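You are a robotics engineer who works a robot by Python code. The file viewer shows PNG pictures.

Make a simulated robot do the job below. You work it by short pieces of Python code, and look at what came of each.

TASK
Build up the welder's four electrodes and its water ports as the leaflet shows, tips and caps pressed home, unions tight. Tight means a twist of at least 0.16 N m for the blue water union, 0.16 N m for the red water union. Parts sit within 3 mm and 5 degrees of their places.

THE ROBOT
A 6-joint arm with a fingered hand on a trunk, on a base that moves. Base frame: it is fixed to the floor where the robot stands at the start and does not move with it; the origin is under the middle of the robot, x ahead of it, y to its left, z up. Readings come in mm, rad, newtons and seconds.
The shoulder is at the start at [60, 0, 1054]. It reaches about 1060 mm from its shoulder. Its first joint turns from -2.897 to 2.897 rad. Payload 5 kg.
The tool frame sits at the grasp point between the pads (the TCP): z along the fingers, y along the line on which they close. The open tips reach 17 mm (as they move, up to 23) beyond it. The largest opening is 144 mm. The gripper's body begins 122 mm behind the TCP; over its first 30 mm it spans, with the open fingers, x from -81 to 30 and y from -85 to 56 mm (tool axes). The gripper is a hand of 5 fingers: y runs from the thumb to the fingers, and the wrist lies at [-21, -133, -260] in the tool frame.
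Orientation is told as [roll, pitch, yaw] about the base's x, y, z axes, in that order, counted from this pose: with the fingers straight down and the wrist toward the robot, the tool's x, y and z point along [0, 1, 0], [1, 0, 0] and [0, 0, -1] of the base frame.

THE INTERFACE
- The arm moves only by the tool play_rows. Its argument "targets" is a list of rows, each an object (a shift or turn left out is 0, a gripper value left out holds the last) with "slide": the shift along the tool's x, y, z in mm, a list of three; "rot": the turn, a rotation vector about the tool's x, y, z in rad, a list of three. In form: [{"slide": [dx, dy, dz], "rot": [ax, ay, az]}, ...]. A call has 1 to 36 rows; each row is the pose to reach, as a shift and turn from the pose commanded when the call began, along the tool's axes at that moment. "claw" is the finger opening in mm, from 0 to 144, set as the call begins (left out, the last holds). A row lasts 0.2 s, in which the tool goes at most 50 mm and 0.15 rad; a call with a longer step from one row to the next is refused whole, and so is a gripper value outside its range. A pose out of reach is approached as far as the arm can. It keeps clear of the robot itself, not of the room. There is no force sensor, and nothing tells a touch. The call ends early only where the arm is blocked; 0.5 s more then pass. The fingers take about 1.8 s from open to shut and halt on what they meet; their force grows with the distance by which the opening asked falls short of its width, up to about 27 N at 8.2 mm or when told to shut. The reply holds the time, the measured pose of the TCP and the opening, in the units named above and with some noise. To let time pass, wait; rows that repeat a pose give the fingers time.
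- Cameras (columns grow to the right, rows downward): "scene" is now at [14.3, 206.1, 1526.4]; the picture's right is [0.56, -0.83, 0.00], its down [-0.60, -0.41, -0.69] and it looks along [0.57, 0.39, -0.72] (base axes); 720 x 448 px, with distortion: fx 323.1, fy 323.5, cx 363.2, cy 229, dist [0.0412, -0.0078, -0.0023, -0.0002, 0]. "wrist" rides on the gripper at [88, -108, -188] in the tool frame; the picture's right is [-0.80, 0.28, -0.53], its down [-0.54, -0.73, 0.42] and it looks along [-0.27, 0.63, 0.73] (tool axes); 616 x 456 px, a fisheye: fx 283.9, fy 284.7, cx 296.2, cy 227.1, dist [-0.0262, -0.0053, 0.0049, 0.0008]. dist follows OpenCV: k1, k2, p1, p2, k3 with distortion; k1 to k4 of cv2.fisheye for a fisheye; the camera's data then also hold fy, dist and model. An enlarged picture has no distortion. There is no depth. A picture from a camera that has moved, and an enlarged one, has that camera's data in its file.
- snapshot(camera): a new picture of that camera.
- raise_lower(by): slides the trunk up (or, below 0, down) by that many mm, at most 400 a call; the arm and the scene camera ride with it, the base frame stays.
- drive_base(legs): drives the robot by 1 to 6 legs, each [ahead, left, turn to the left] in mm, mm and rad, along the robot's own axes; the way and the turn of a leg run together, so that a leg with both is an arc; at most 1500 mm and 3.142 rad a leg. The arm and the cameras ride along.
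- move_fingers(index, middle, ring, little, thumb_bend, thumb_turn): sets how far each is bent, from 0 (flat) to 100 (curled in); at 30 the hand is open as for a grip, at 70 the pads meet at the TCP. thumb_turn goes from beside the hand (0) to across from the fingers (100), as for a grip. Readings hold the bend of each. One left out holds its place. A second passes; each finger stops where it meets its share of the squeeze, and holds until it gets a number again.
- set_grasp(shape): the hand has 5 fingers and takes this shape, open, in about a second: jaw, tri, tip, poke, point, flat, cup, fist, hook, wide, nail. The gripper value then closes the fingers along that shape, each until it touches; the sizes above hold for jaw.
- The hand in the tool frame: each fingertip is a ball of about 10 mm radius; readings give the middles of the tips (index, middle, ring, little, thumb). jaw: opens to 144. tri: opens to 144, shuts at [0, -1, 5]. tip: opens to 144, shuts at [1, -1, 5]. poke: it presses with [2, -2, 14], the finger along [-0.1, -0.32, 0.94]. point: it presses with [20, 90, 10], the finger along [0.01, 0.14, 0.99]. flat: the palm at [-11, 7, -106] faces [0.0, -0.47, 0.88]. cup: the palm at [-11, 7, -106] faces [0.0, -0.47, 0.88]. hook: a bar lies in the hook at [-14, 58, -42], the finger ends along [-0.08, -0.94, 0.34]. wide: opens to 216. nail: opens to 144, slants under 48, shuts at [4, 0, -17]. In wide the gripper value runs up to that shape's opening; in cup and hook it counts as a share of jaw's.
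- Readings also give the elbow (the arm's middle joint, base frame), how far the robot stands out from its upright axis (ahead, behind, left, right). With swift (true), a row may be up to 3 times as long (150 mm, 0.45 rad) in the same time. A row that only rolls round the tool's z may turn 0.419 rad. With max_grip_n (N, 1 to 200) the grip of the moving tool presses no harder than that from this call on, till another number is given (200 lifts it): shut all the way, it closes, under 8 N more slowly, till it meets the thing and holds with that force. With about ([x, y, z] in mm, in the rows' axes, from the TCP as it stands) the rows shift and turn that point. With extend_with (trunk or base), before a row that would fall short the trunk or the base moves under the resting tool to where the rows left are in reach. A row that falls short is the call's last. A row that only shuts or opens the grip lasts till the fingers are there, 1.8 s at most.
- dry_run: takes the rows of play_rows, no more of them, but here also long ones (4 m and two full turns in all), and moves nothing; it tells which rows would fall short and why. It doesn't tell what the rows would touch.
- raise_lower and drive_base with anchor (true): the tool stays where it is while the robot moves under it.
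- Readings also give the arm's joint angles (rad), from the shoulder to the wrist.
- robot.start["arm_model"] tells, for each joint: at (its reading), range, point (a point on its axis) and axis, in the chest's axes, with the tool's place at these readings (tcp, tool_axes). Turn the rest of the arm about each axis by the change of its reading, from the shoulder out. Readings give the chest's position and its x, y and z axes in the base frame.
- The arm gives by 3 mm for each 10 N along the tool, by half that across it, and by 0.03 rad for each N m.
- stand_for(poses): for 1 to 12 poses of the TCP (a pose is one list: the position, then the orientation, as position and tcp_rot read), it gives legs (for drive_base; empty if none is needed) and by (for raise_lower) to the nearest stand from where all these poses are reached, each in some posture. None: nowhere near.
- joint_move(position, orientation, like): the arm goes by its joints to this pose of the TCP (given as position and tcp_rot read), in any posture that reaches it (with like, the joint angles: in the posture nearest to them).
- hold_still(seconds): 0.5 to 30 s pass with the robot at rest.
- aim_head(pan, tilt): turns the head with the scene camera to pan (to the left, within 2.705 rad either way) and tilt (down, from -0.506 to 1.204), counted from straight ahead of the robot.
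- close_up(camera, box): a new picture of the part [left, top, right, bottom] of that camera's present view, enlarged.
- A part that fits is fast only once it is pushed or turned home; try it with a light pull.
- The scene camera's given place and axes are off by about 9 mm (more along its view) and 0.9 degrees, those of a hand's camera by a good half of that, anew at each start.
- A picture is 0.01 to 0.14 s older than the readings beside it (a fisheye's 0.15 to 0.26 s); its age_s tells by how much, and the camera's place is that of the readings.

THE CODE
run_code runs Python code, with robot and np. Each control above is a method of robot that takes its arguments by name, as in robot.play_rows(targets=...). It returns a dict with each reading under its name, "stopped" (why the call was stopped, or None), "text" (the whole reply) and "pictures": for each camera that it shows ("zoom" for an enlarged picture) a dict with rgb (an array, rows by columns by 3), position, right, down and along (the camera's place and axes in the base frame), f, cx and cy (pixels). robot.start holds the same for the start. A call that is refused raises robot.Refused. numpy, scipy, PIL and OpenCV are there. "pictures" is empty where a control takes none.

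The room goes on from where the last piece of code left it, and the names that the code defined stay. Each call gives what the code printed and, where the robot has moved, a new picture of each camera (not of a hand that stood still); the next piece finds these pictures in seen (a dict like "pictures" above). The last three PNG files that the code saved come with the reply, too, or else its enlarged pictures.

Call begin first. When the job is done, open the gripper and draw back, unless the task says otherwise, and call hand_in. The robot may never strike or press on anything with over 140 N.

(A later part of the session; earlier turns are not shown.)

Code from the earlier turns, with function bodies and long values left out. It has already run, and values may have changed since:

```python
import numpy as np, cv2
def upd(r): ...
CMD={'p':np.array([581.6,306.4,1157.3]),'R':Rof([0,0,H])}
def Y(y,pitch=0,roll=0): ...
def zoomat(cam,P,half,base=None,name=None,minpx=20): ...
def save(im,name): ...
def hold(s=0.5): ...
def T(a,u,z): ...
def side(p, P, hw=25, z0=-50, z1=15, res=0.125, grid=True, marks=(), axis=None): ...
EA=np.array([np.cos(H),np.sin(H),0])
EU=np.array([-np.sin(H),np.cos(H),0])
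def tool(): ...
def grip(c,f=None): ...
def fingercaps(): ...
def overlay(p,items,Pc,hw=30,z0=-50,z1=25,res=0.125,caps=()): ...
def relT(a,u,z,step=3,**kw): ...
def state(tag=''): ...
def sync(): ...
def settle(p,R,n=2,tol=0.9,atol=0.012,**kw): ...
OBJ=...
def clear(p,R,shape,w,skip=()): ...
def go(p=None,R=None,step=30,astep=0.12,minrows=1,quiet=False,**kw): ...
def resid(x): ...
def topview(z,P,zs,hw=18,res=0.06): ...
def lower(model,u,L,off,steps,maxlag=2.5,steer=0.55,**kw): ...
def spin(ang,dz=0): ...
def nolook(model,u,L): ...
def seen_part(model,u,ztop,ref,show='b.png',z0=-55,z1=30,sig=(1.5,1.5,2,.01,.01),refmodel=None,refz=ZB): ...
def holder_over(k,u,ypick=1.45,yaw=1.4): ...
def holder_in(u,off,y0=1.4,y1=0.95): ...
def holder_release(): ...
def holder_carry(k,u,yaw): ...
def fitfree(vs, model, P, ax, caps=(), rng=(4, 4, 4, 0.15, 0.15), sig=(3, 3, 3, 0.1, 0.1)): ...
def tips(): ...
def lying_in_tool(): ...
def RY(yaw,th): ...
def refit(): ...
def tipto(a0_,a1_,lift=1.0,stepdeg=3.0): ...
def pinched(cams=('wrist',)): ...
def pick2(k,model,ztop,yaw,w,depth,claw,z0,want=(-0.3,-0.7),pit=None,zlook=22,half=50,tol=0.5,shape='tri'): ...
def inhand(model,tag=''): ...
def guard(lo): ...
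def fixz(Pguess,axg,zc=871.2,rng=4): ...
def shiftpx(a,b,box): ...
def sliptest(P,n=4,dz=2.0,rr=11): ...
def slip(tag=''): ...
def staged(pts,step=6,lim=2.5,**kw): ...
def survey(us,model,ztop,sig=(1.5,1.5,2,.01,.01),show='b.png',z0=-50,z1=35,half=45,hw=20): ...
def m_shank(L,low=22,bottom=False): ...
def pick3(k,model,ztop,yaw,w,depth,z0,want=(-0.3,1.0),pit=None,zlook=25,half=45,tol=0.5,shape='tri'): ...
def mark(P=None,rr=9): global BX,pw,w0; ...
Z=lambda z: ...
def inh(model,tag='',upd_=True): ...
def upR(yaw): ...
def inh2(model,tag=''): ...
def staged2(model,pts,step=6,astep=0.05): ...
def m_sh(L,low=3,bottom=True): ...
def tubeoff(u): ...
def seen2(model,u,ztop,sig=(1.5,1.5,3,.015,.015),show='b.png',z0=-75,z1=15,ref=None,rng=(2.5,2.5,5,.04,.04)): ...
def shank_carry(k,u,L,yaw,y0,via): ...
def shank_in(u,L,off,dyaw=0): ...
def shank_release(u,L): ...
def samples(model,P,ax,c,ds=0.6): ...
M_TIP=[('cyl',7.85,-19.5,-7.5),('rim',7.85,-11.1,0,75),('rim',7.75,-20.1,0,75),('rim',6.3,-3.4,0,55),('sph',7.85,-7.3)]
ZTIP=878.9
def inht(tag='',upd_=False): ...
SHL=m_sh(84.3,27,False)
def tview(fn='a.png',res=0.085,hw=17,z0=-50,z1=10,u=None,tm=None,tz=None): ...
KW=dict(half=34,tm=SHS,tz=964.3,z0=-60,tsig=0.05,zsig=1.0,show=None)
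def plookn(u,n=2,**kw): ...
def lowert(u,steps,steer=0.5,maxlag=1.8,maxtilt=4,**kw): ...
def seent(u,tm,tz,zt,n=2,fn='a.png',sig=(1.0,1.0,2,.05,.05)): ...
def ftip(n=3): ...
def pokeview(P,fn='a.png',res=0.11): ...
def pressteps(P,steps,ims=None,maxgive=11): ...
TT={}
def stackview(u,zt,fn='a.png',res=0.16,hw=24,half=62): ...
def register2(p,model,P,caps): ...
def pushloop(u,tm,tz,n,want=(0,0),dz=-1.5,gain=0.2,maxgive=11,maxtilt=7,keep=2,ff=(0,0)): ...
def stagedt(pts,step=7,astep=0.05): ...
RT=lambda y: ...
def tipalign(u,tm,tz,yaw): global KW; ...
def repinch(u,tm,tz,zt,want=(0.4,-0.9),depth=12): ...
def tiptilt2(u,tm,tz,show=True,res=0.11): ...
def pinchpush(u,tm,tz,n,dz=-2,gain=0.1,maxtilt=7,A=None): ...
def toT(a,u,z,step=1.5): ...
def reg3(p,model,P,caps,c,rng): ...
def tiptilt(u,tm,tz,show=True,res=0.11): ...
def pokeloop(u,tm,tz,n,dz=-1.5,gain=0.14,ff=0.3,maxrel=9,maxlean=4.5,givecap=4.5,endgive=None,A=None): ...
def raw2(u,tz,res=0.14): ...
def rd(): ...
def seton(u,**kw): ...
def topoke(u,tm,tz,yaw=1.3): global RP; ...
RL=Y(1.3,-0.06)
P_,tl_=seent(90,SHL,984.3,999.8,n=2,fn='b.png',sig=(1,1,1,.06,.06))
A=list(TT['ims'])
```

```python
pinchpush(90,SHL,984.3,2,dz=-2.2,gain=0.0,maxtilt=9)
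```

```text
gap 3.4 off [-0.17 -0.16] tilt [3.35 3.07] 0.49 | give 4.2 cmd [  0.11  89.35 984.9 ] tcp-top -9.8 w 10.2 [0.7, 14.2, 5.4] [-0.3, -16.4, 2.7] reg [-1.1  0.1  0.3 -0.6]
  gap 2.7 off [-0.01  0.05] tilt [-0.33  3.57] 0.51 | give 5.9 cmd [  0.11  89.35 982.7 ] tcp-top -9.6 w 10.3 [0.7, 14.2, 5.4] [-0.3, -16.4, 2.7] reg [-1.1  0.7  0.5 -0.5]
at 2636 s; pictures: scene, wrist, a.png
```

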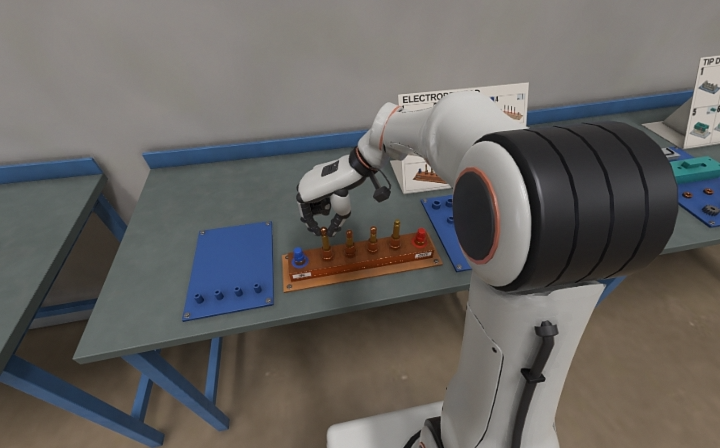

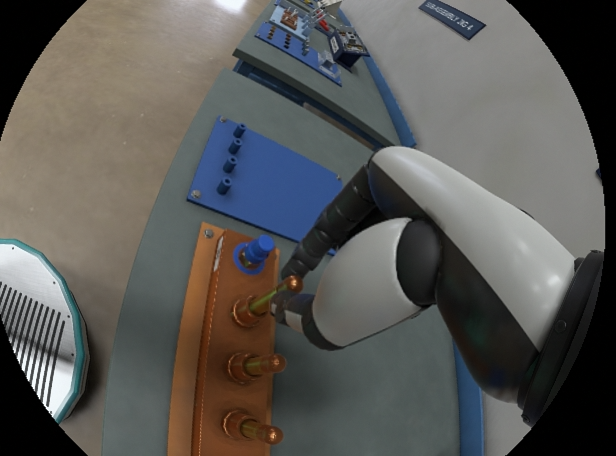

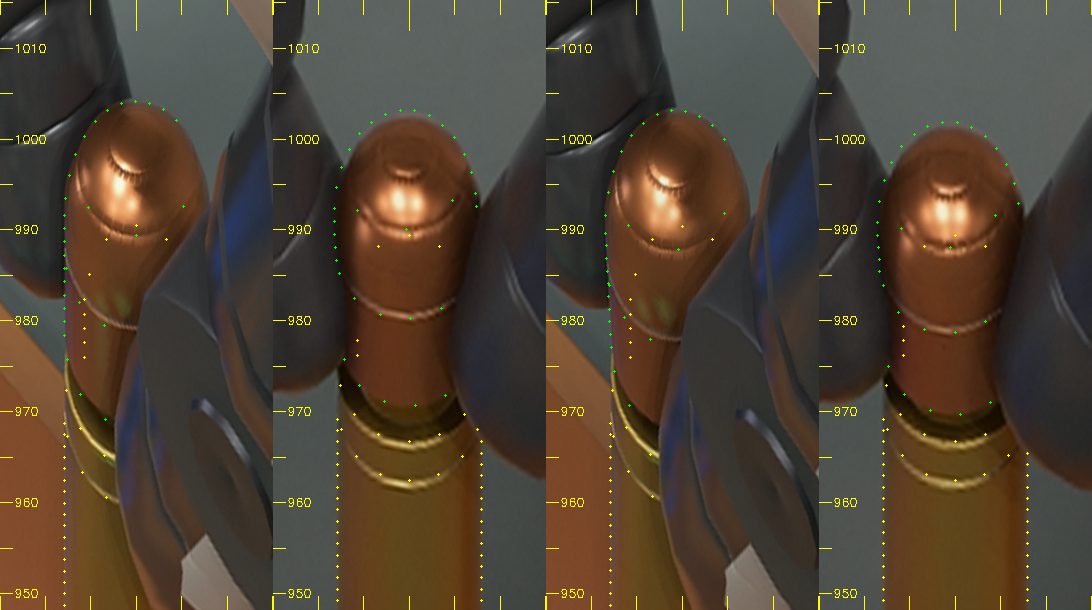

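```python
pinchpush(90,SHL,984.3,2,dz=-2.2,gain=0.0,maxtilt=9)
```

```text
gap -0.3 off [0.32 0.23] tilt [-2.21  2.02] 0.48 | give 4.8 cmd [  0.11  89.35 980.5 ] tcp-top -9.8 w 10.2 [0.7, 14.2, 5.4] [-0.3, -16.4, 2.7] reg [-1.3  0.4  0.1 -0.4]
at 2637 s; pictures: scene, wrist, a.png
```

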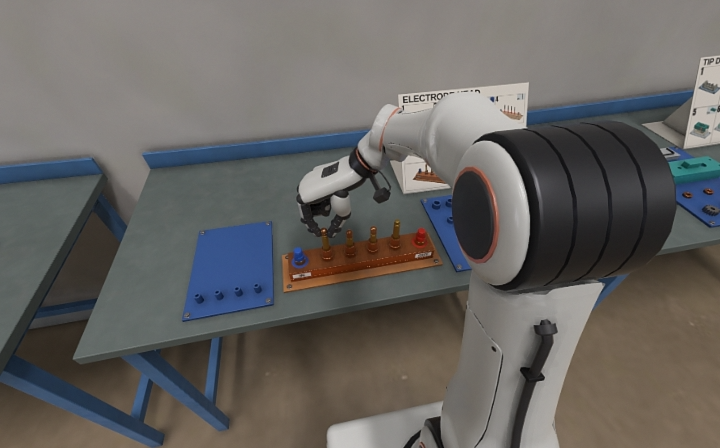

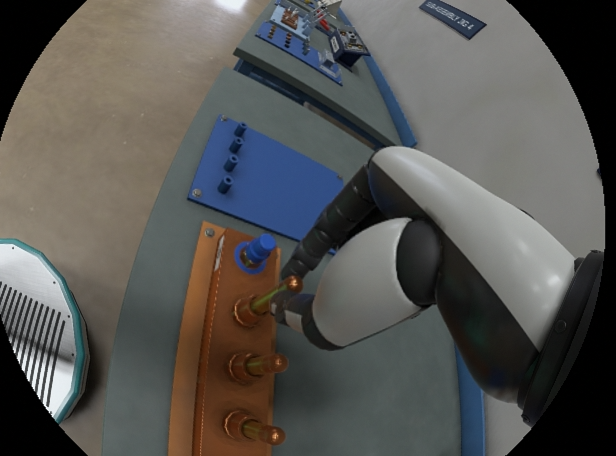

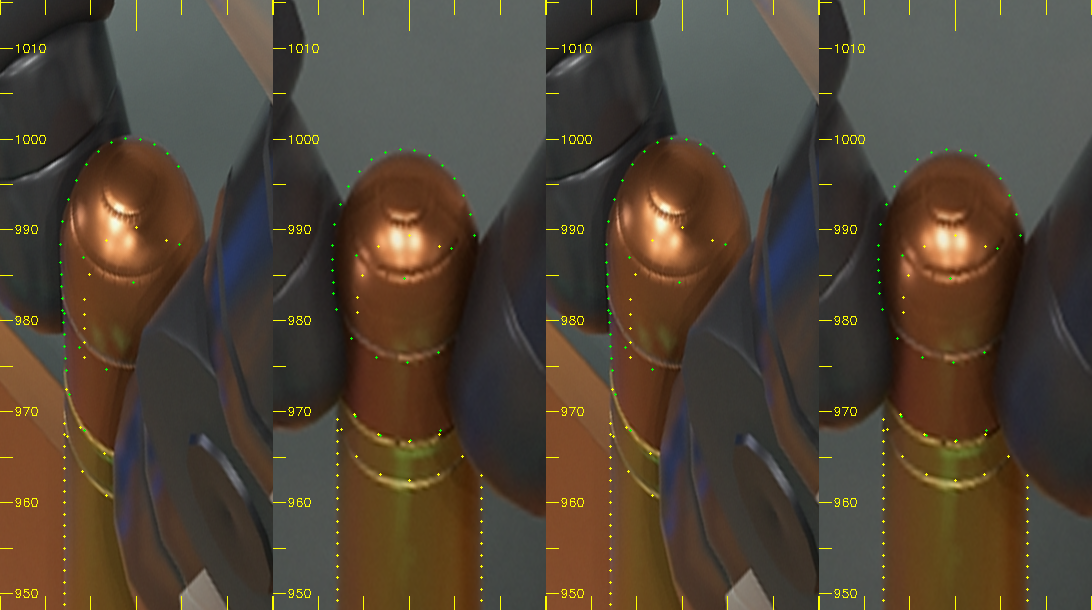

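```python
for i in range(2):
    relT(0,0,-1.9,step=1);hold();tiptilt2(90,SHL,984.3)
    if TT['give']>8.3: break
relT(0,0,TT['give']-0.7,step=1.5);hold();state();grip(26,7);hold(0.5)
relT(0,0,14,step=3);hold()
P_,tl_=seent(90,SHL,984.3,995.7,n=1,fn='b.png',sig=(1,1,1,.06,.06));stackview(90,1000,'c.png',res=0.2,half=72);
```

```text
gap -0.3 off [0.07 0.19] tilt [-0.47  0.56] 0.46 | give 6.5 cmd [  0.11  89.35 978.6 ] tcp-top -10.1 w 10.2 [1.3, 12.1, 5.8] [0.9, -16.4, 3.2] reg [-1.8 -0.8 -0.4 -0.6]
  gap -0.0 off [ 0.01 -0.08] tilt [-0.57 -0.47] 0.5 | give 6.8 cmd [  0.11  89.35 976.7 ] tcp-top -12.0 w 10.2 [1.3, 12.1, 5.8] [0.9, -16.4, 3.2] reg [-1.6 -0.3 -0.6 -0.8]
 cmd [  0.11  89.35 982.77] tool [ -1.51  89.24 985.3 ] rot err [ 8.21 -1.01 -4.51] w 10.2 [[1.3, 12.1, 5.8], [-12.3, -3.3, -83.0], [2.0, -15.7, 2.8]]
 grip 24.7 [62.0, 93.0, 95.0, 96.0, 64.0, 100.0] [[-0.2, 23.9, 6.0], [-12.5, -5.5, -66.9], [0.0, -23.9, 5.1]] None
 seen top [  0.6   90.09 995.41] low [ -0.12  89.96 975.02] tilt [2.02 0.39] [(91, 113), (93, 113), np.float64(0.58)]
at 2646 s; pictures: scene, wrist, a.png, b.png, c.png
```

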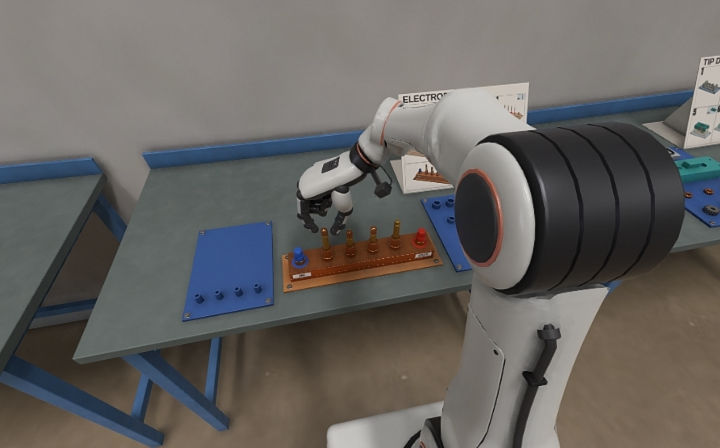

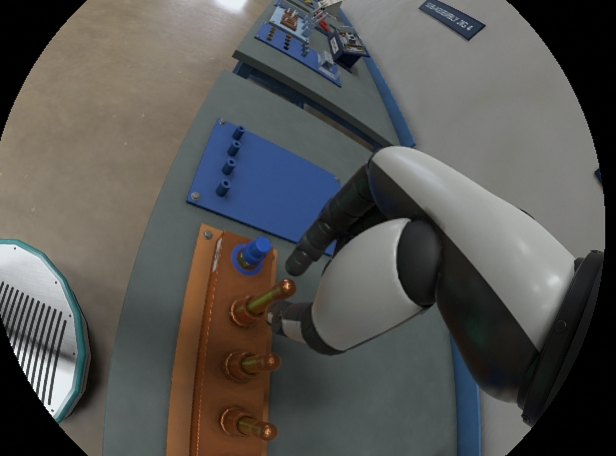

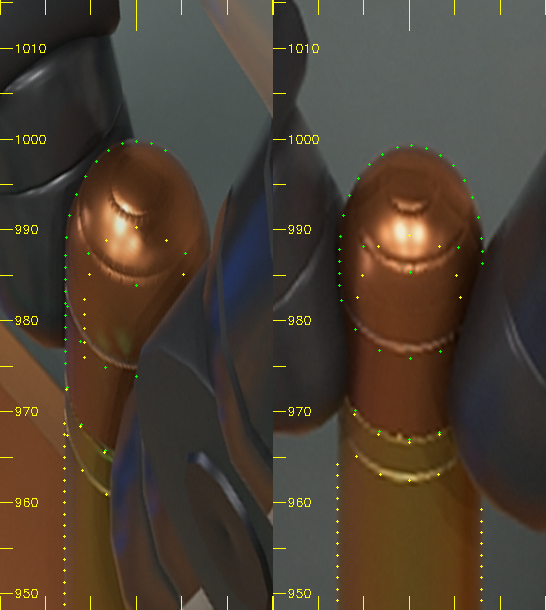

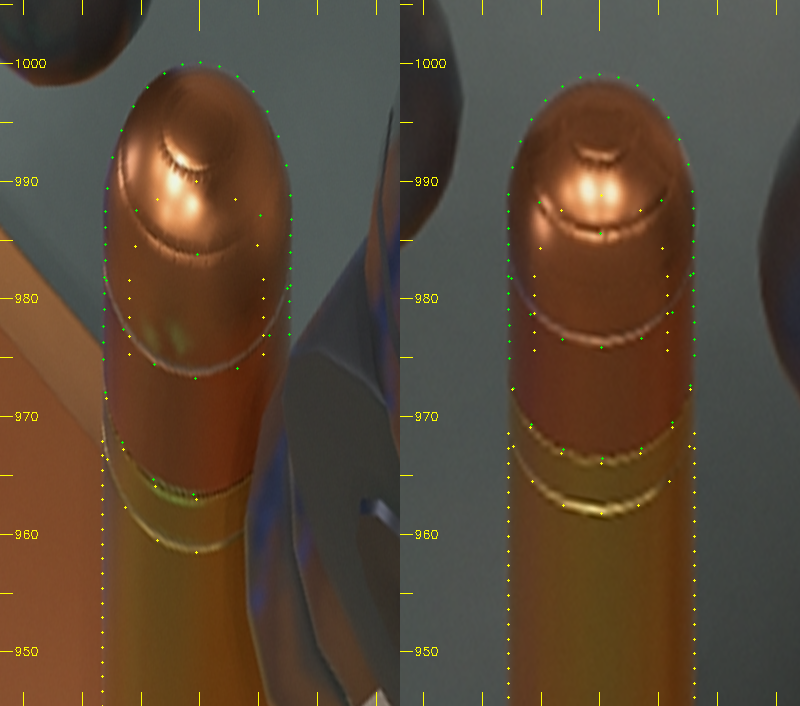

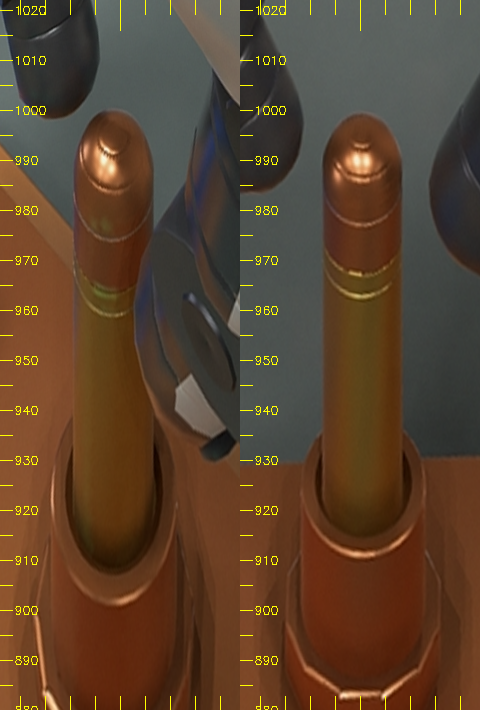

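```python
OBJ['tip1']=[0,90,8,995.5]
go(T(0,90,1065),None,step=15,quiet=True);hold();sync()
go(T(20,-230,1060),Y(0.6,-0.04),step=25,quiet=True,claw=28,max_grip_n=200)
go(T(88,-333,970),Y(0.05,-0.04),step=20,quiet=True);hold();sync()
P_=pick3('t2',M_TIP,ZTIP,0.05,28,2.6,-36,want=(0.6,-0.6),shape='tip',tol=0.45,zlook=24,half=30,pit=-0.04);state()
```

```text
clear (25.5, 'cupb')
 settled 0 [  91.57 -333.68  904.71] err [-3.73 -0.09 -1.81] [0.88 2.46 4.23] w 25.0
 
 part [  86.56 -332.91  878.89] tilt [ 0.02 -0.04] [(58, 113), np.float64(0.57)]
 settled 1 [  87.15 -332.57  881.08] err [ 0.03 -0.93  0.24] [0.96 2.96 3.62] w 25.0
 cmd [  86.95 -333.68  876.43] tool [  87.08 -333.33  875.82] rot err [-2.48 -1.83 -6.33] w 28.6 [[-0.2, 23.9, 6.0], [-12.5, -5.5, -66.9], [0.7, -25.4, 4.6]]
 
 part [  85.85 -331.9   878.88] tilt [ 0.01 -0.01] [(94, 113), np.float64(0.61)]
   in tool [ 1.5  -1.34  4.49]
 
 part [  86.65 -332.43  878.88] tilt [ 0.04 -0.02] [(102, 113), np.float64(0.63)]
   in tool [ 0.59 -0.22  5.47]
 cmd [  86.25 -332.9   876.43] tool [  86.67 -333.01  876.76] rot err [-2.35 -3.03 -5.62] w 25.5 [[-0.2, 23.9, 6.0], [-12.5, -5.5, -66.9], [0.3, -25.4, 4.8]]
at 2662 s; pictures: scene, wrist, a.png
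```

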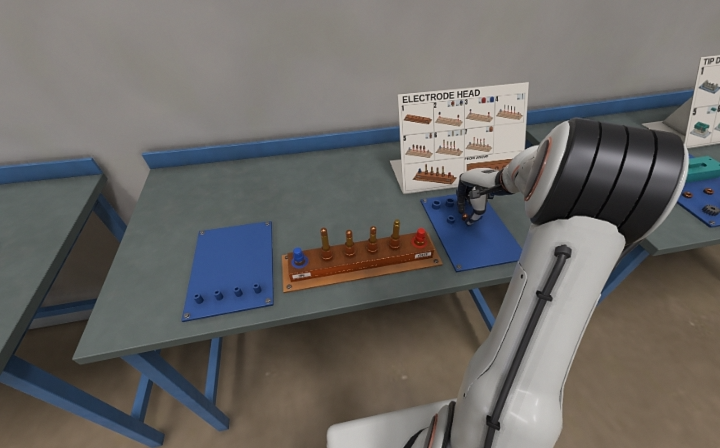

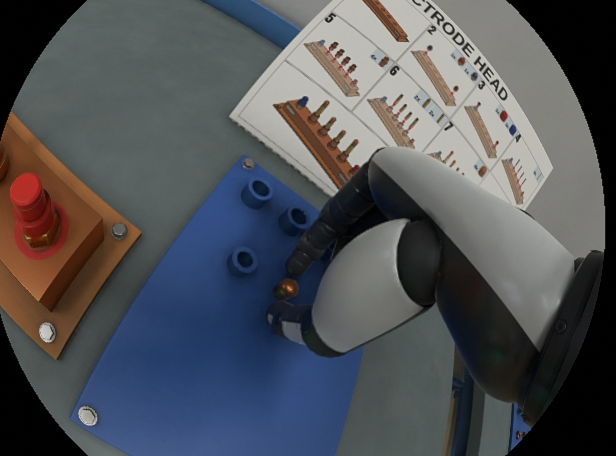

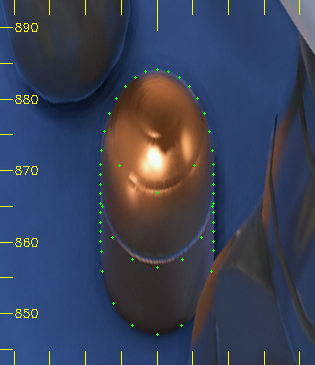

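```python
relT(0,0,875.6-CMD['p'][2]);hold();state()
grip(0,7);hold(0.5);state();OBJ.pop('t2')
q_,g_,sc_,z_,r_=inht('closed')
relT(0,0,6,step=1.5);hold()
q_,g_,sc_,z_,r_=inht('lifted',upd_=True)
save(overlay(z_,[(M_TIP,r_[0],r_[1],(0,255,0))],r_[0],hw=22,z0=-36,z1=15,res=0.1,caps=fingercaps()),'a.png')
```

```text
cmd [  86.25 -332.9   875.6 ] tool [  87.46 -332.6   876.9 ] rot err [-2.18 -3.04 -5.78] w 27.2 [[-0.2, 23.9, 6.0], [-12.5, -5.5, -66.9], [0.5, -25.5, 4.3]]
 grip 7.7 [67.0, 100.0, 100.0, 100.0, 66.0, 100.0] [[1.4, 12.3, 5.8], [-12.0, -4.3, -80.7], [-0.7, -19.6, 3.8]] None
 cmd [  86.25 -332.9   875.6 ] tool [  86.55 -332.98  876.61] rot err [-0.8  -2.26 -6.  ] w 7.7 [[1.4, 12.3, 5.8], [-12.0, -2.3, -82.8], [-0.7, -19.6, 3.8]]
  closed top [-0.63 -2.01 -1.02] at pinch [-0.51 -2.43] axis [-1.13  3.97] 0.44 w 7.7 [[1.4, 12.3, 5.8], [-12.0, -2.3, -82.8], [-0.7, -19.6, 3.8]]
  lifted top [-0.58 -1.95 -1.03] at pinch [-0.51 -2.37] axis [-0.67  4.02] 0.46 w 7.7 [[1.4, 12.3, 5.8], [-12.0, -2.3, -82.8], [-0.7, -19.6, 3.8]]
at 2667 s; pictures: scene, wrist, a.png
```

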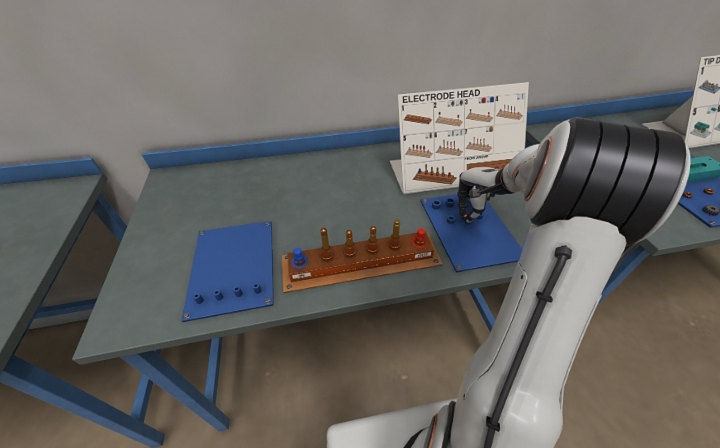

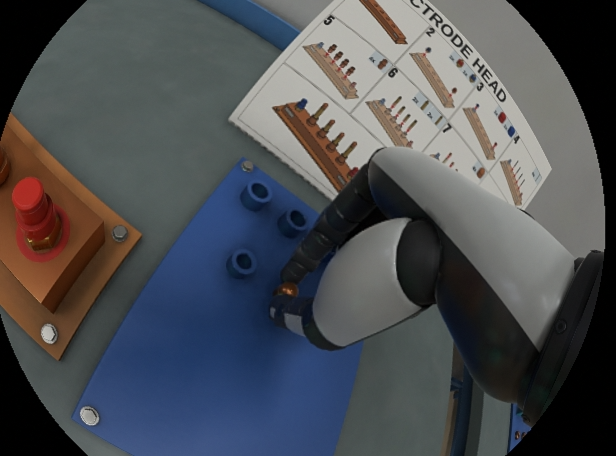

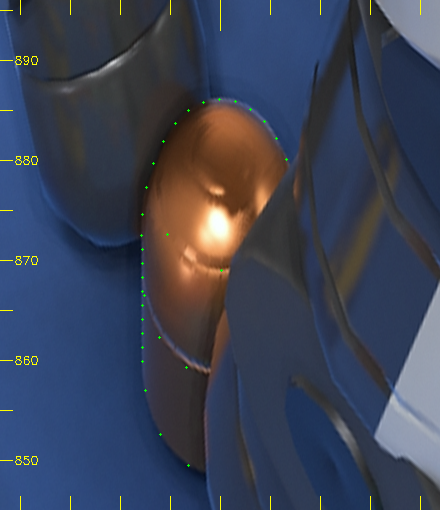

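```python
ok_=stagedt([(T(87,-333,912),RT(0.05)),(T(80,-280,915),RT(0.4)),(T(90,-205,915),RT(0.9)),(T(95,-100,925),RT(1.2)),(T(80,-90,1013),RT(1.2))])
print(ok_,[ (round(y,2),clear(T(0,-90,985),Y(y,-0.06),'tip',26,skip=('sh4','tube4'))) for y in np.arange(1.0,1.5,0.1)])
if ok_: tipalign(-90,SHL,984.3,1.2)
```

```text
[  87. -333.  912.] top [-1.   -1.69 -0.57] at pinch [-0.86 -2.13] axis [-1.37  4.51] 0.59 w 7.7 [[1.4, 12.3, 5.8], [-12.0, -2.3, -82.8], [-0.7, -19.6, 3.8]]
  [  80. -280.  915.] top [-0.82 -1.66 -0.45] at pinch [-0.67 -2.07] axis [-1.49  4.24] 0.63 w 8.3 [[1.4, 12.3, 5.8], [-12.0, -2.3, -82.8], [-0.7, -19.6, 3.8]]
  [  90. -205.  915.] top [-0.83 -1.6  -0.52] at pinch [-0.67 -2.05] axis [-1.65  4.71] 0.57 w 8.3 [[1.4, 12.3, 5.8], [-12.0, -2.3, -82.8], [-0.7, -19.6, 3.8]]
  [  95. -100.  925.] top [-0.91 -1.5  -0.1 ] at pinch [-0.79 -1.88] axis [-1.29  4.32] 0.55 w 8.3 [[1.4, 12.3, 5.8], [-12.0, -2.3, -82.8], [-0.7, -19.6, 3.8]]
  [  80.  -90. 1013.] top [-0.83 -2.24  0.24] at pinch [-0.71 -2.64] axis [-1.43  4.77] 0.55 w 6.7 [[1.2, 12.4, 5.3], [-11.6, -3.8, -82.9], [-0.1, -19.0, 5.4]]
True [(np.float64(1.0), (21.2, 'tip3')), (np.float64(1.1), (19.0, 'tip3')), (np.float64(1.2), (17.1, 'tip3')), (np.float64(1.3), (15.6, 'tip3')), (np.float64(1.4), (14.7, 'tip3'))]
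   top [-0.83 -2.22  0.19] at pinch [-0.69 -2.66] axis [-1.62  5.12] 0.57 w 6.7 [[1.2, 12.4, 5.3], [-11.6, -3.8, -82.9], [-0.1, -19.0, 5.4]]
 low end [0.21 2.34] z 992.9 tilt [-0.28 -3.24] sd [0.56 0.65] w 10.4 give -0.0 0.48 inhand [-0.57 -2.   -0.76]
 low end [0.47 0.31] z 989.8 tilt [-0.47 -0.69] sd [0.03 0.49] w 10.8 give 0.1 0.5 inhand [-0.27 -1.01 -1.02]
 low end [-0.07 -0.84] z 986.0 tilt [0.15 0.18] sd [0.03 0.23] w 10.8 give -1.0 0.52 inhand [ 0.2  -2.59 -1.45]
 low end [-0.13  1.07] z 986.3 tilt [ 0.07 -0.78] sd [0.16 0.14] w 9.3 give 1.2 0.45 inhand [ 0.03 -1.47  0.59]
 low end [0.5  0.11] z 986.4 tilt [-0.07 -1.16] sd [0.1  0.03] w 9.3 give 0.5 0.45 inhand [ 0.8  -1.34 -0.28]
 low end [-0.78 -0.36] z 986.7 tilt [-0.88 -1.73] sd [0.42 0.55] w 9.3 give -0.1 0.41 inhand [ 0.67 -2.65 -1.35]
at 2693 s; pictures: scene, wrist, a.png
```

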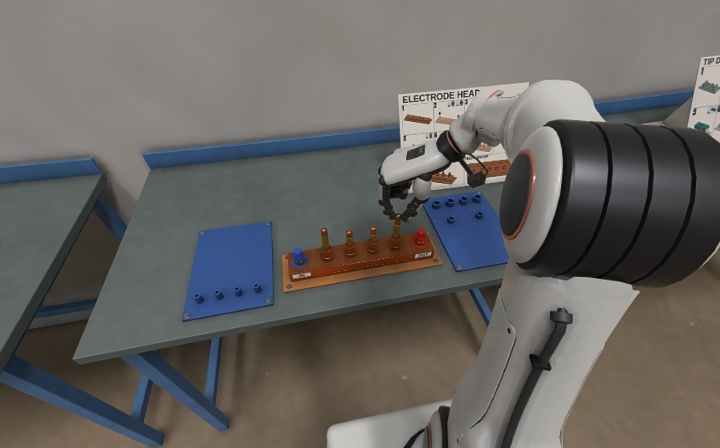

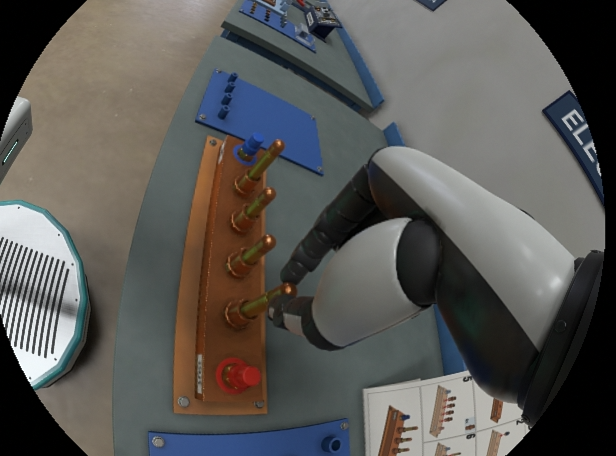

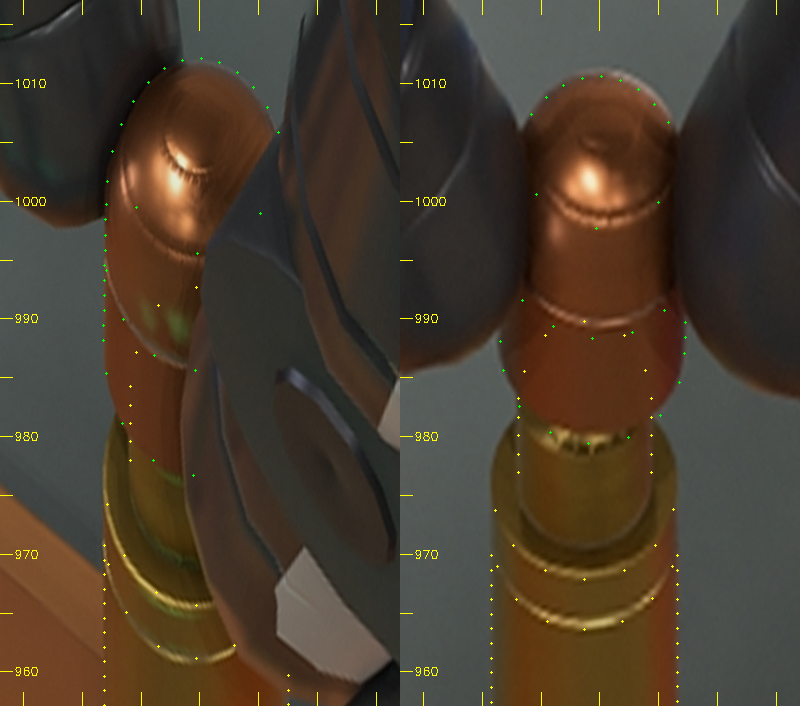

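```python
seton(-90,**KW);tview(u=-90,tm=SHL,tz=984.3)
```

```text
low end [ 1.06 -0.44] z 984.6 tilt [-0.95  1.34] sd [0. 0.] w 6.9 give 0.8 0.42 inhand [-1.3  -0.95  0.1 ]
 low end [-0.3  -0.07] z 982.7 tilt [0.77 2.34] sd [0. 0.] w 7.8 give 0.6 0.44 inhand [ 0.09 -0.99 -0.01]
 low end [-0.37  0.05] z 981.5 tilt [-0.4   2.01] sd [0. 0.] w 10.3 give 0.3 0.45 inhand [-0.71 -0.88 -0.8 ]
at 2696 s; pictures: scene, wrist, a.png
```

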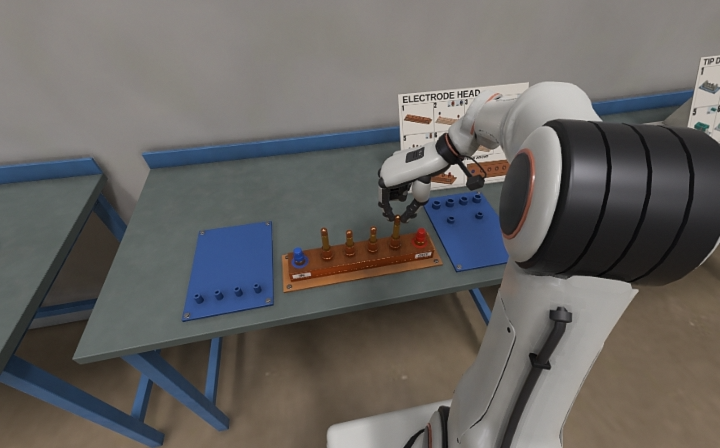

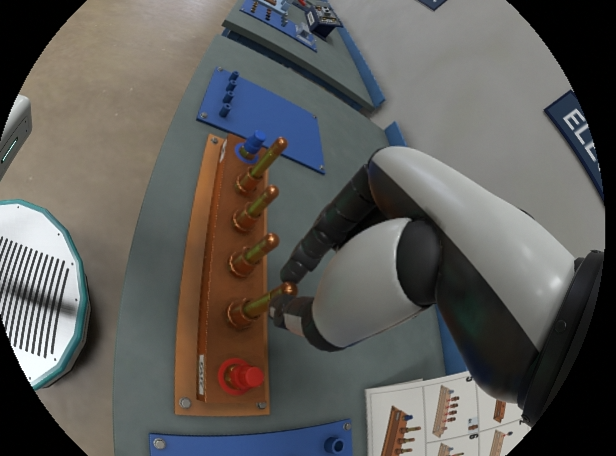

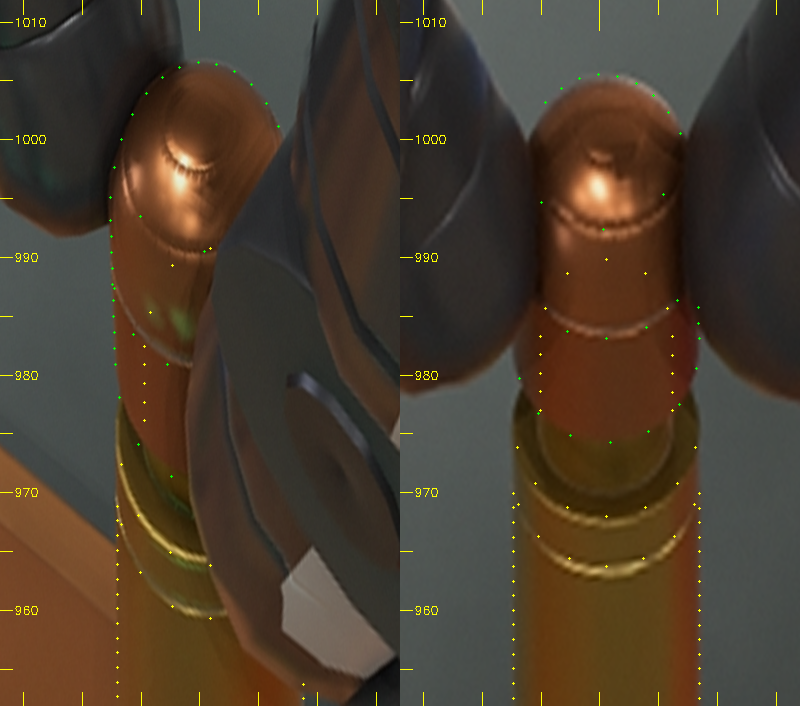

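```python
relT(0.1,-0.3,-1.2,step=1);hold();plookn(-90,1,**KW)
grip(26,7);hold(0.5)
P_,tl_=seent(-90,SHL,984.3,1001.2,n=1,fn='b.png',sig=(1,1,1.5,.06,.06));state()
TT.update(z=P_[2]-18.4,tl=tl_.copy());REG={'wrist':np.array([0.0,0.3]),'scene':np.array([0.8,0.0])}
repinch(-90,SHL,984.3,P_[2],want=(0.5,-0.7),depth=12.3)
tiptilt2(-90,SHL,984.3)
```

```text
low end [0.01 0.02] z 980.8 tilt [-0.2   0.94] sd [0. 0.] w 9.6 give 1.3 0.47 inhand [-0.   -0.69 -0.34]
 grip 25.0 [62.0, 93.0, 95.0, 96.0, 63.0, 100.0] [[1.1, 23.8, 5.8], [-12.0, -5.4, -66.6], [0.4, -23.7, 3.4]] None
 seen top [  -0.86  -90.13 1001.52] low [ -0.12 -89.94 981.14] tilt [-2.09 -0.53] [(79, 113), (82, 113), np.float64(0.58)]
 cmd [ -0.82 -89.67 999.63] tool [  0.71 -88.63 999.94] rot err [ 3.48 -4.45 -0.86] w 25.0 [[1.1, 23.8, 5.8], [-12.0, -5.4, -66.6], [0.4, -23.7, 3.4]]
   in tool [-1.01 -0.96  6.01] [   0.65  -90.88 1001.51] tcp [  0.13 -89.73 995.23]
   in tool [ 1.01 -1.66  6.01] [  -0.21  -90.2  1001.53] tcp [  1.41 -89.13 995.37]
   in tool [ 0.26 -0.91  5.71] [  -0.26  -90.19 1001.53] tcp [  0.41 -89.54 994.99]
  gap 5.7 off [-0.28 -0.  ] tilt [-1.24 -0.57] 0.6 | give 1.3 cmd [ -0.43 -90.88 993.72] tcp-top -6.3 w 24.8 [1.1, 23.8, 5.8] [0.4, -23.7, 3.4] reg [ 0.7  0.1  1.2 -0.9]
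at 2704 s; pictures: scene, wrist, b.png, a.png
```

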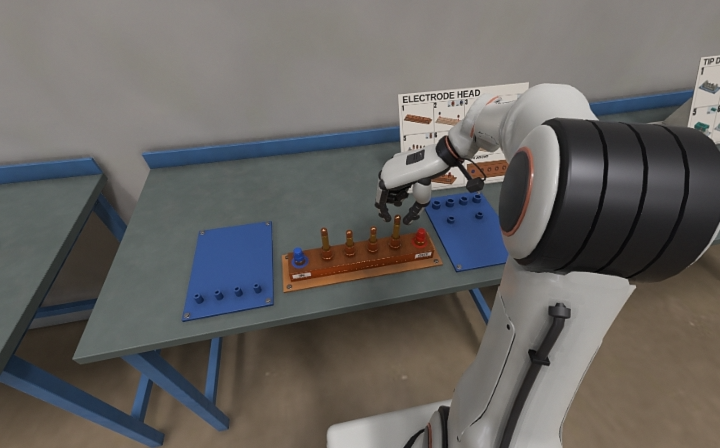

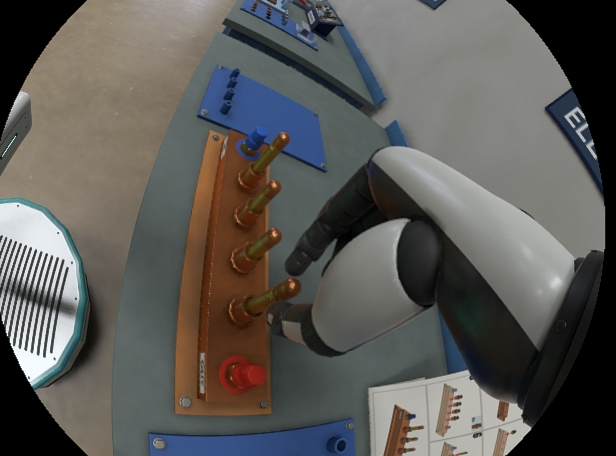

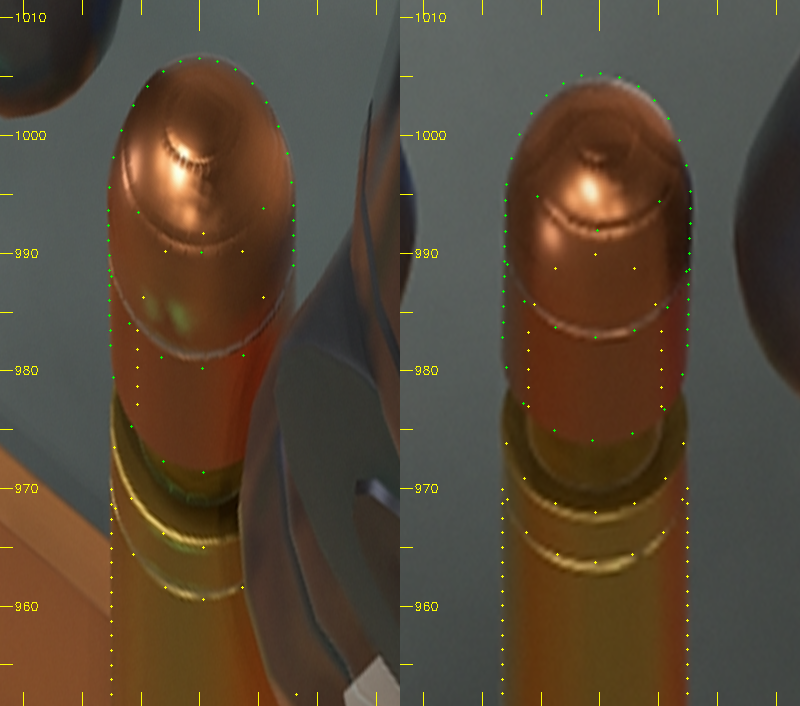

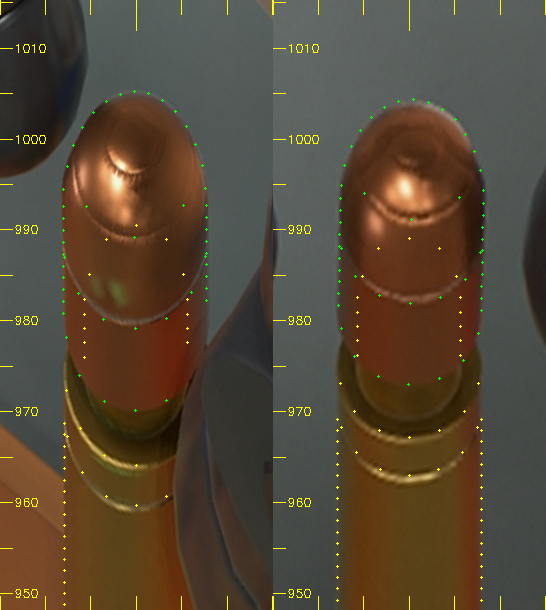

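```python
repinch(-90,SHL,984.3,1001.4,want=(0.9,-0.9),depth=14.2)
grip(0,7);hold(0.5);grip(0,200);hold(0.5);tiptilt2(-90,SHL,984.3);A=list(TT['ims'])
pinchpush(-90,SHL,984.3,3,dz=-2.0,gain=0.0,maxtilt=7,A=A)
```

```text
in tool [-0.01 -1.15  5.59] [  -0.52  -90.39 1001.39] tcp [ -0.14 -89.4  992.83]
   in tool [1.19 0.35 4.69] [  -1.17  -91.   1001.38] tcp [ -0.17 -91.81 991.89]
   in tool [ 1.01 -1.03  4.59] [  -0.17  -90.87 1001.4 ] tcp [  1.17 -90.32 991.89]
 grip 10.0 [67.0, 99.0, 100.0, 100.0, 66.0, 100.0] [[0.9, 14.4, 5.6], [-12.0, -5.4, -79.1], [0.7, -18.0, 3.9]] None
 grip 9.7 [68.0, 100.0, 100.0, 100.0, 67.0, 100.0] [[0.8, 13.0, 5.4], [-12.5, -2.6, -83.1], [0.2, -17.2, 3.8]] None
  gap 6.3 off [-0.56 -0.34] tilt [-0.62  1.29] 0.48 | give -0.0 cmd [  0.33 -90.31 991.7 ] tcp-top -10.1 w 9.7 [0.8, 13.0, 5.4] [0.2, -17.2, 3.8] reg [ 0.2 -1.   1.  -1.3]
  gap 6.3 off [-0.18 -0.01] tilt [-2.92  1.16] 0.47 | give 2.0 cmd [  0.33 -90.31 989.7 ] tcp-top -10.1 w 9.8 [0.8, 13.0, 5.4] [0.2, -17.2, 3.8] reg [ 0.4 -0.1  1.1 -0.9]
  gap 6.0 off [-0.52 -0.15] tilt [-5.27  2.71] 0.45 | give 2.9 cmd [  0.33 -90.31 987.7 ] tcp-top -10.9 w 9.8 [0.8, 13.0, 5.4] [0.2, -17.2, 3.8] reg [ 0.5 -1.   1.  -0.9]
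  gap 5.6 off [-0.57  0.26] tilt [-10.44   3.  ] 0.45 | give 3.9 cmd [  0.33 -90.31 985.7 ] tcp-top -11.6 w 9.9 [0.8, 13.0, 5.4] [0.2, -17.2, 3.8] reg [-0.3 -0.5  0.2 -0.5]
at 2714 s; pictures: scene, wrist, a.png
```

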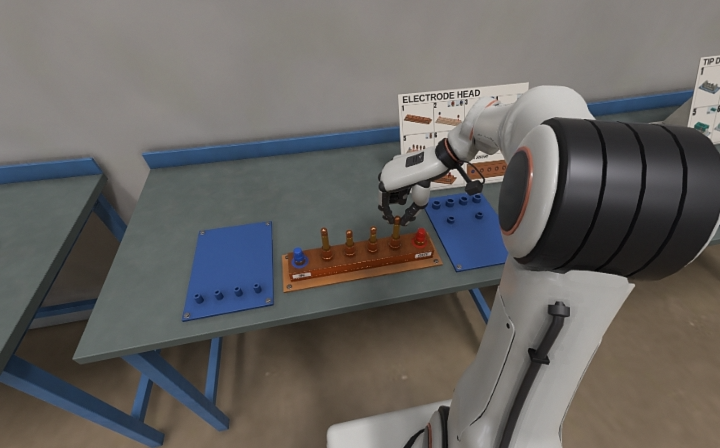

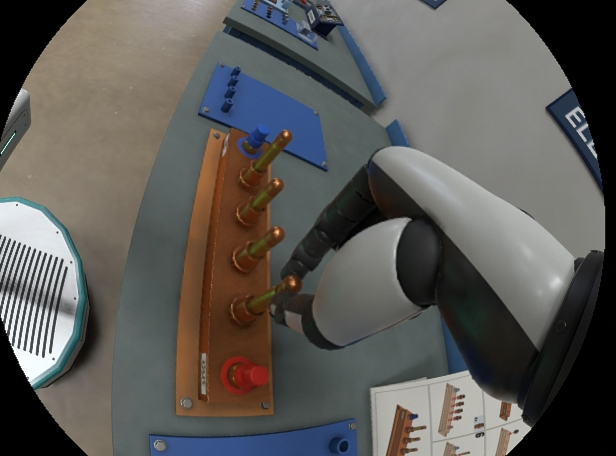

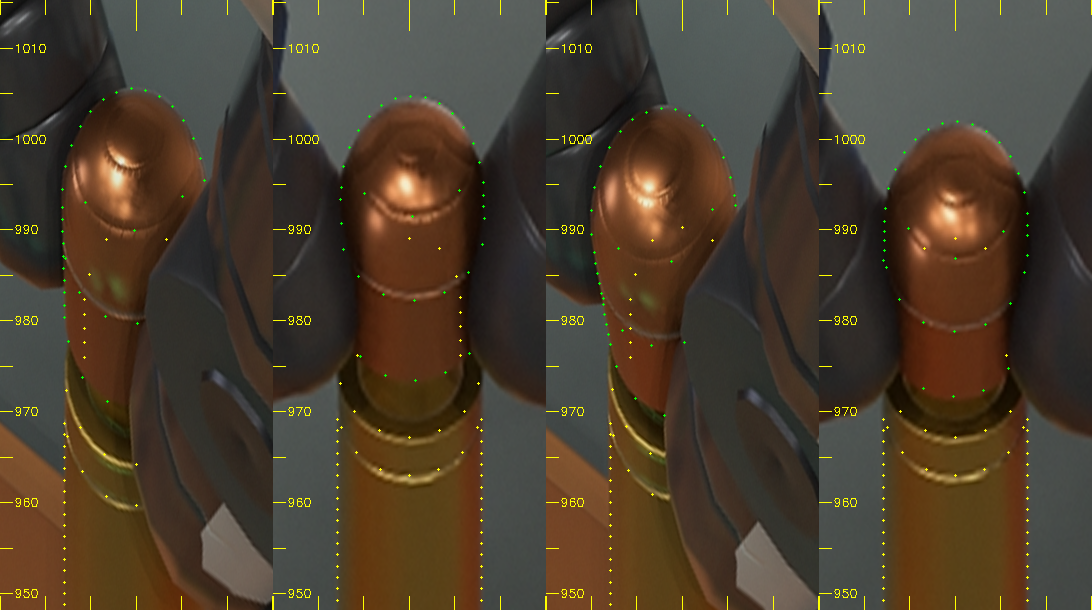

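```python
state();relT(0,0,3.2,step=1);hold();grip(26,7);hold(0.5)
relT(0,0,6,step=2);hold()
P_,tl_=seent(-90,SHL,984.3,1000.5,n=1,fn='b.png',sig=(2,2,1.5,.12,.12));state()
TT.update(z=P_[2]-18.2,tl=tl_.copy())
```

```text
cmd [  0.33 -90.31 985.7 ] tool [  0.68 -89.3  989.56] rot err [ 5.76 -6.7  -1.69] w 9.9 [[0.8, 13.0, 5.4], [-12.5, -2.6, -83.1], [0.2, -17.2, 3.8]]
 grip 28.4 [62.0, 93.0, 95.0, 96.0, 62.0, 100.0] [[1.1, 22.7, 4.8], [-12.8, -6.3, -67.0], [-0.1, -24.2, 4.4]] None
 seen top [  -3.31  -88.92 1000.51] low [ -0.08 -90.06 980.4 ] tilt [-9.22  3.25] [(95, 113), (85, 113), np.float64(0.54)]
 cmd [  0.33 -90.31 994.9 ] tool [  0.8  -88.55 995.13] rot err [ 4.01 -4.48 -0.95] w 28.4 [[1.1, 22.7, 4.8], [-12.8, -6.3, -67.0], [-0.1, -24.2, 4.4]]
at 2719 s; pictures: scene, wrist, b.png
```

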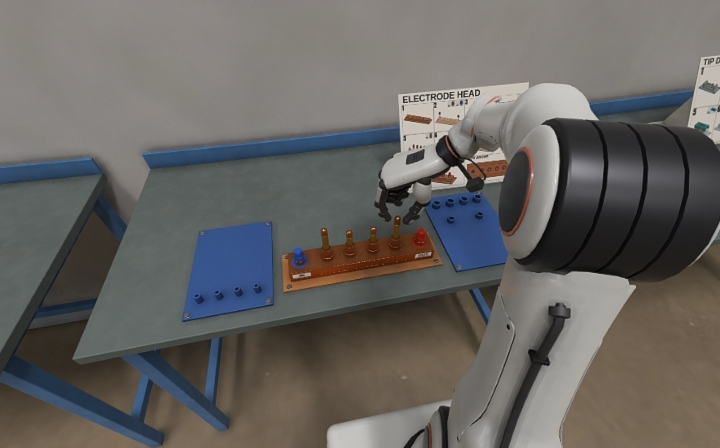

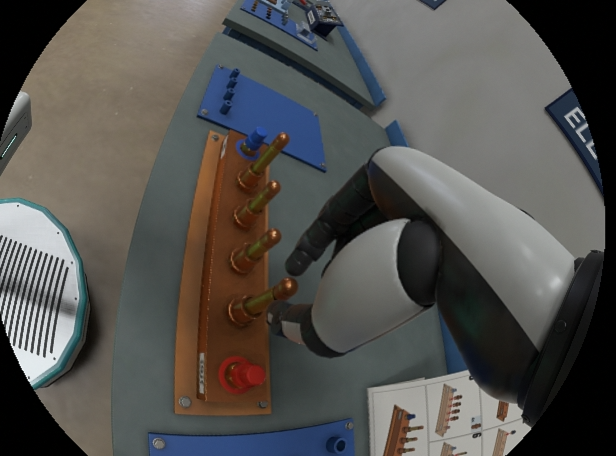

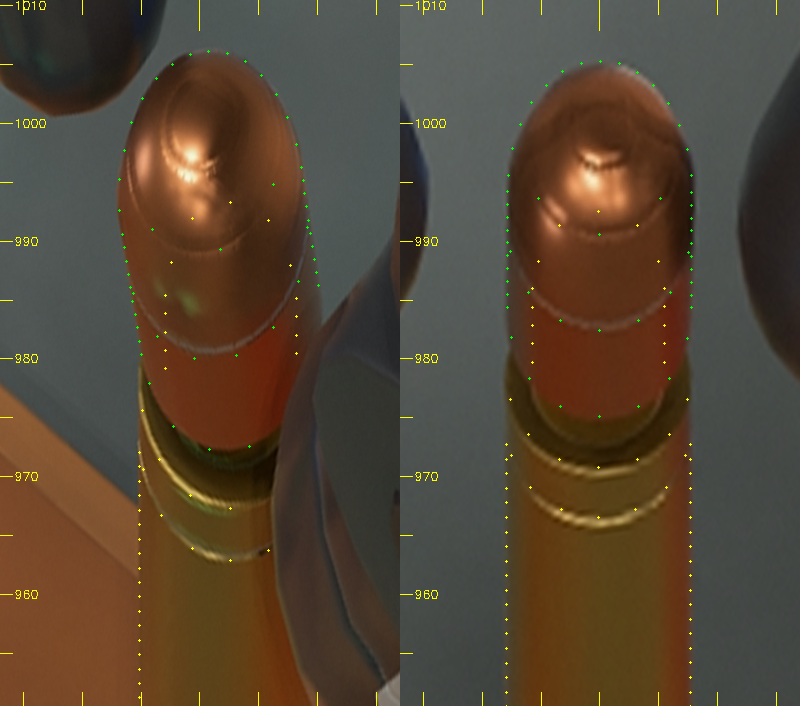

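```python
REG={'wrist':np.array([0.3,-0.3]),'scene':np.array([1.0,-0.8])}
repinch(-90,SHL,984.3,1000.5,want=(2.3,-0.9),depth=12.0)
grip(0,7);hold(0.5);grip(0,200);hold(0.5);tiptilt2(-90,SHL,984.3);A=list(TT['ims'])
def pstep(u,tm,tz,dx,dz,A):
    tp_,tR=tool();v=tR[:,0].copy();v[2]=0;v=v/np.linalg.norm(v)*dx;c=np.array([v@EA,v@EU])
    relT(c[0],c[1],dz,step=1);hold()
    for k in REG: REG[k]=REG[k]+0.8*c
    t_=tiptilt2(u,tm,tz,show=False);A+=TT['ims'];return t_
pstep(-90,SHL,984.3,-1.0,-2,A);pstep(-90,SHL,984.3,-1.0,-1.5,A)
save(np.hstack(A[:2]+A[-2:]),'a.png')
```

```text
in tool [ 1.74 -1.5   4.6 ] [  -3.34  -90.09 1000.33] tcp [  0.42 -90.16 993.24]
   in tool [ 2.74 -2.06  3.47] [  -2.69  -89.5  1000.48] tcp [  2.3  -89.38 992.35]
   in tool [ 1.55 -0.9   4.22] [  -2.91  -89.4  1000.49] tcp [  0.51 -89.96 992.99]
 grip 10.7 [66.0, 99.0, 100.0, 100.0, 67.0, 100.0] [[1.2, 14.7, 5.9], [-12.3, -5.7, -80.2], [0.2, -17.0, 3.9]] None
 grip 7.0 [72.0, 94.0, 96.0, 97.0, 67.0, 100.0] [[2.7, 1.9, 2.3], [-13.4, -5.3, -68.7], [-3.9, -14.4, 4.5]] None
  gap 7.5 off [-0.45  0.01] tilt [-6.2   5.05] 0.21 | give 0.3 cmd [ -0.09 -91.66 993.  ] tcp-top -9.7 w 0.6 [2.2, 0.0, 3.1] [-2.5, -14.1, 3.4] reg [-0.5 -1.9  3.   2.2]
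  gap 7.0 off [-0.03  0.  ] tilt [-8.54  4.68] 0.15 | give 0.9 cmd [  0.84 -92.02 991.  ] tcp-top -10.6 w 0.2 [2.2, 0.0, 3.1] [-3.2, -12.9, 4.1] reg [ 0.3 -2.7  2.6  2.3]
  gap 9.5 off [-0.17  0.14] tilt [-12.81  11.19] 0.19 | give 2.5 cmd [  1.77 -92.38 989.5 ] tcp-top -13.0 w 0.1 [2.2, 0.0, 3.1] [-3.2, -12.9, 4.1] reg [-0.8 -1.7  2.3  2.1]
at 2731 s; pictures: scene, wrist, a.png
```

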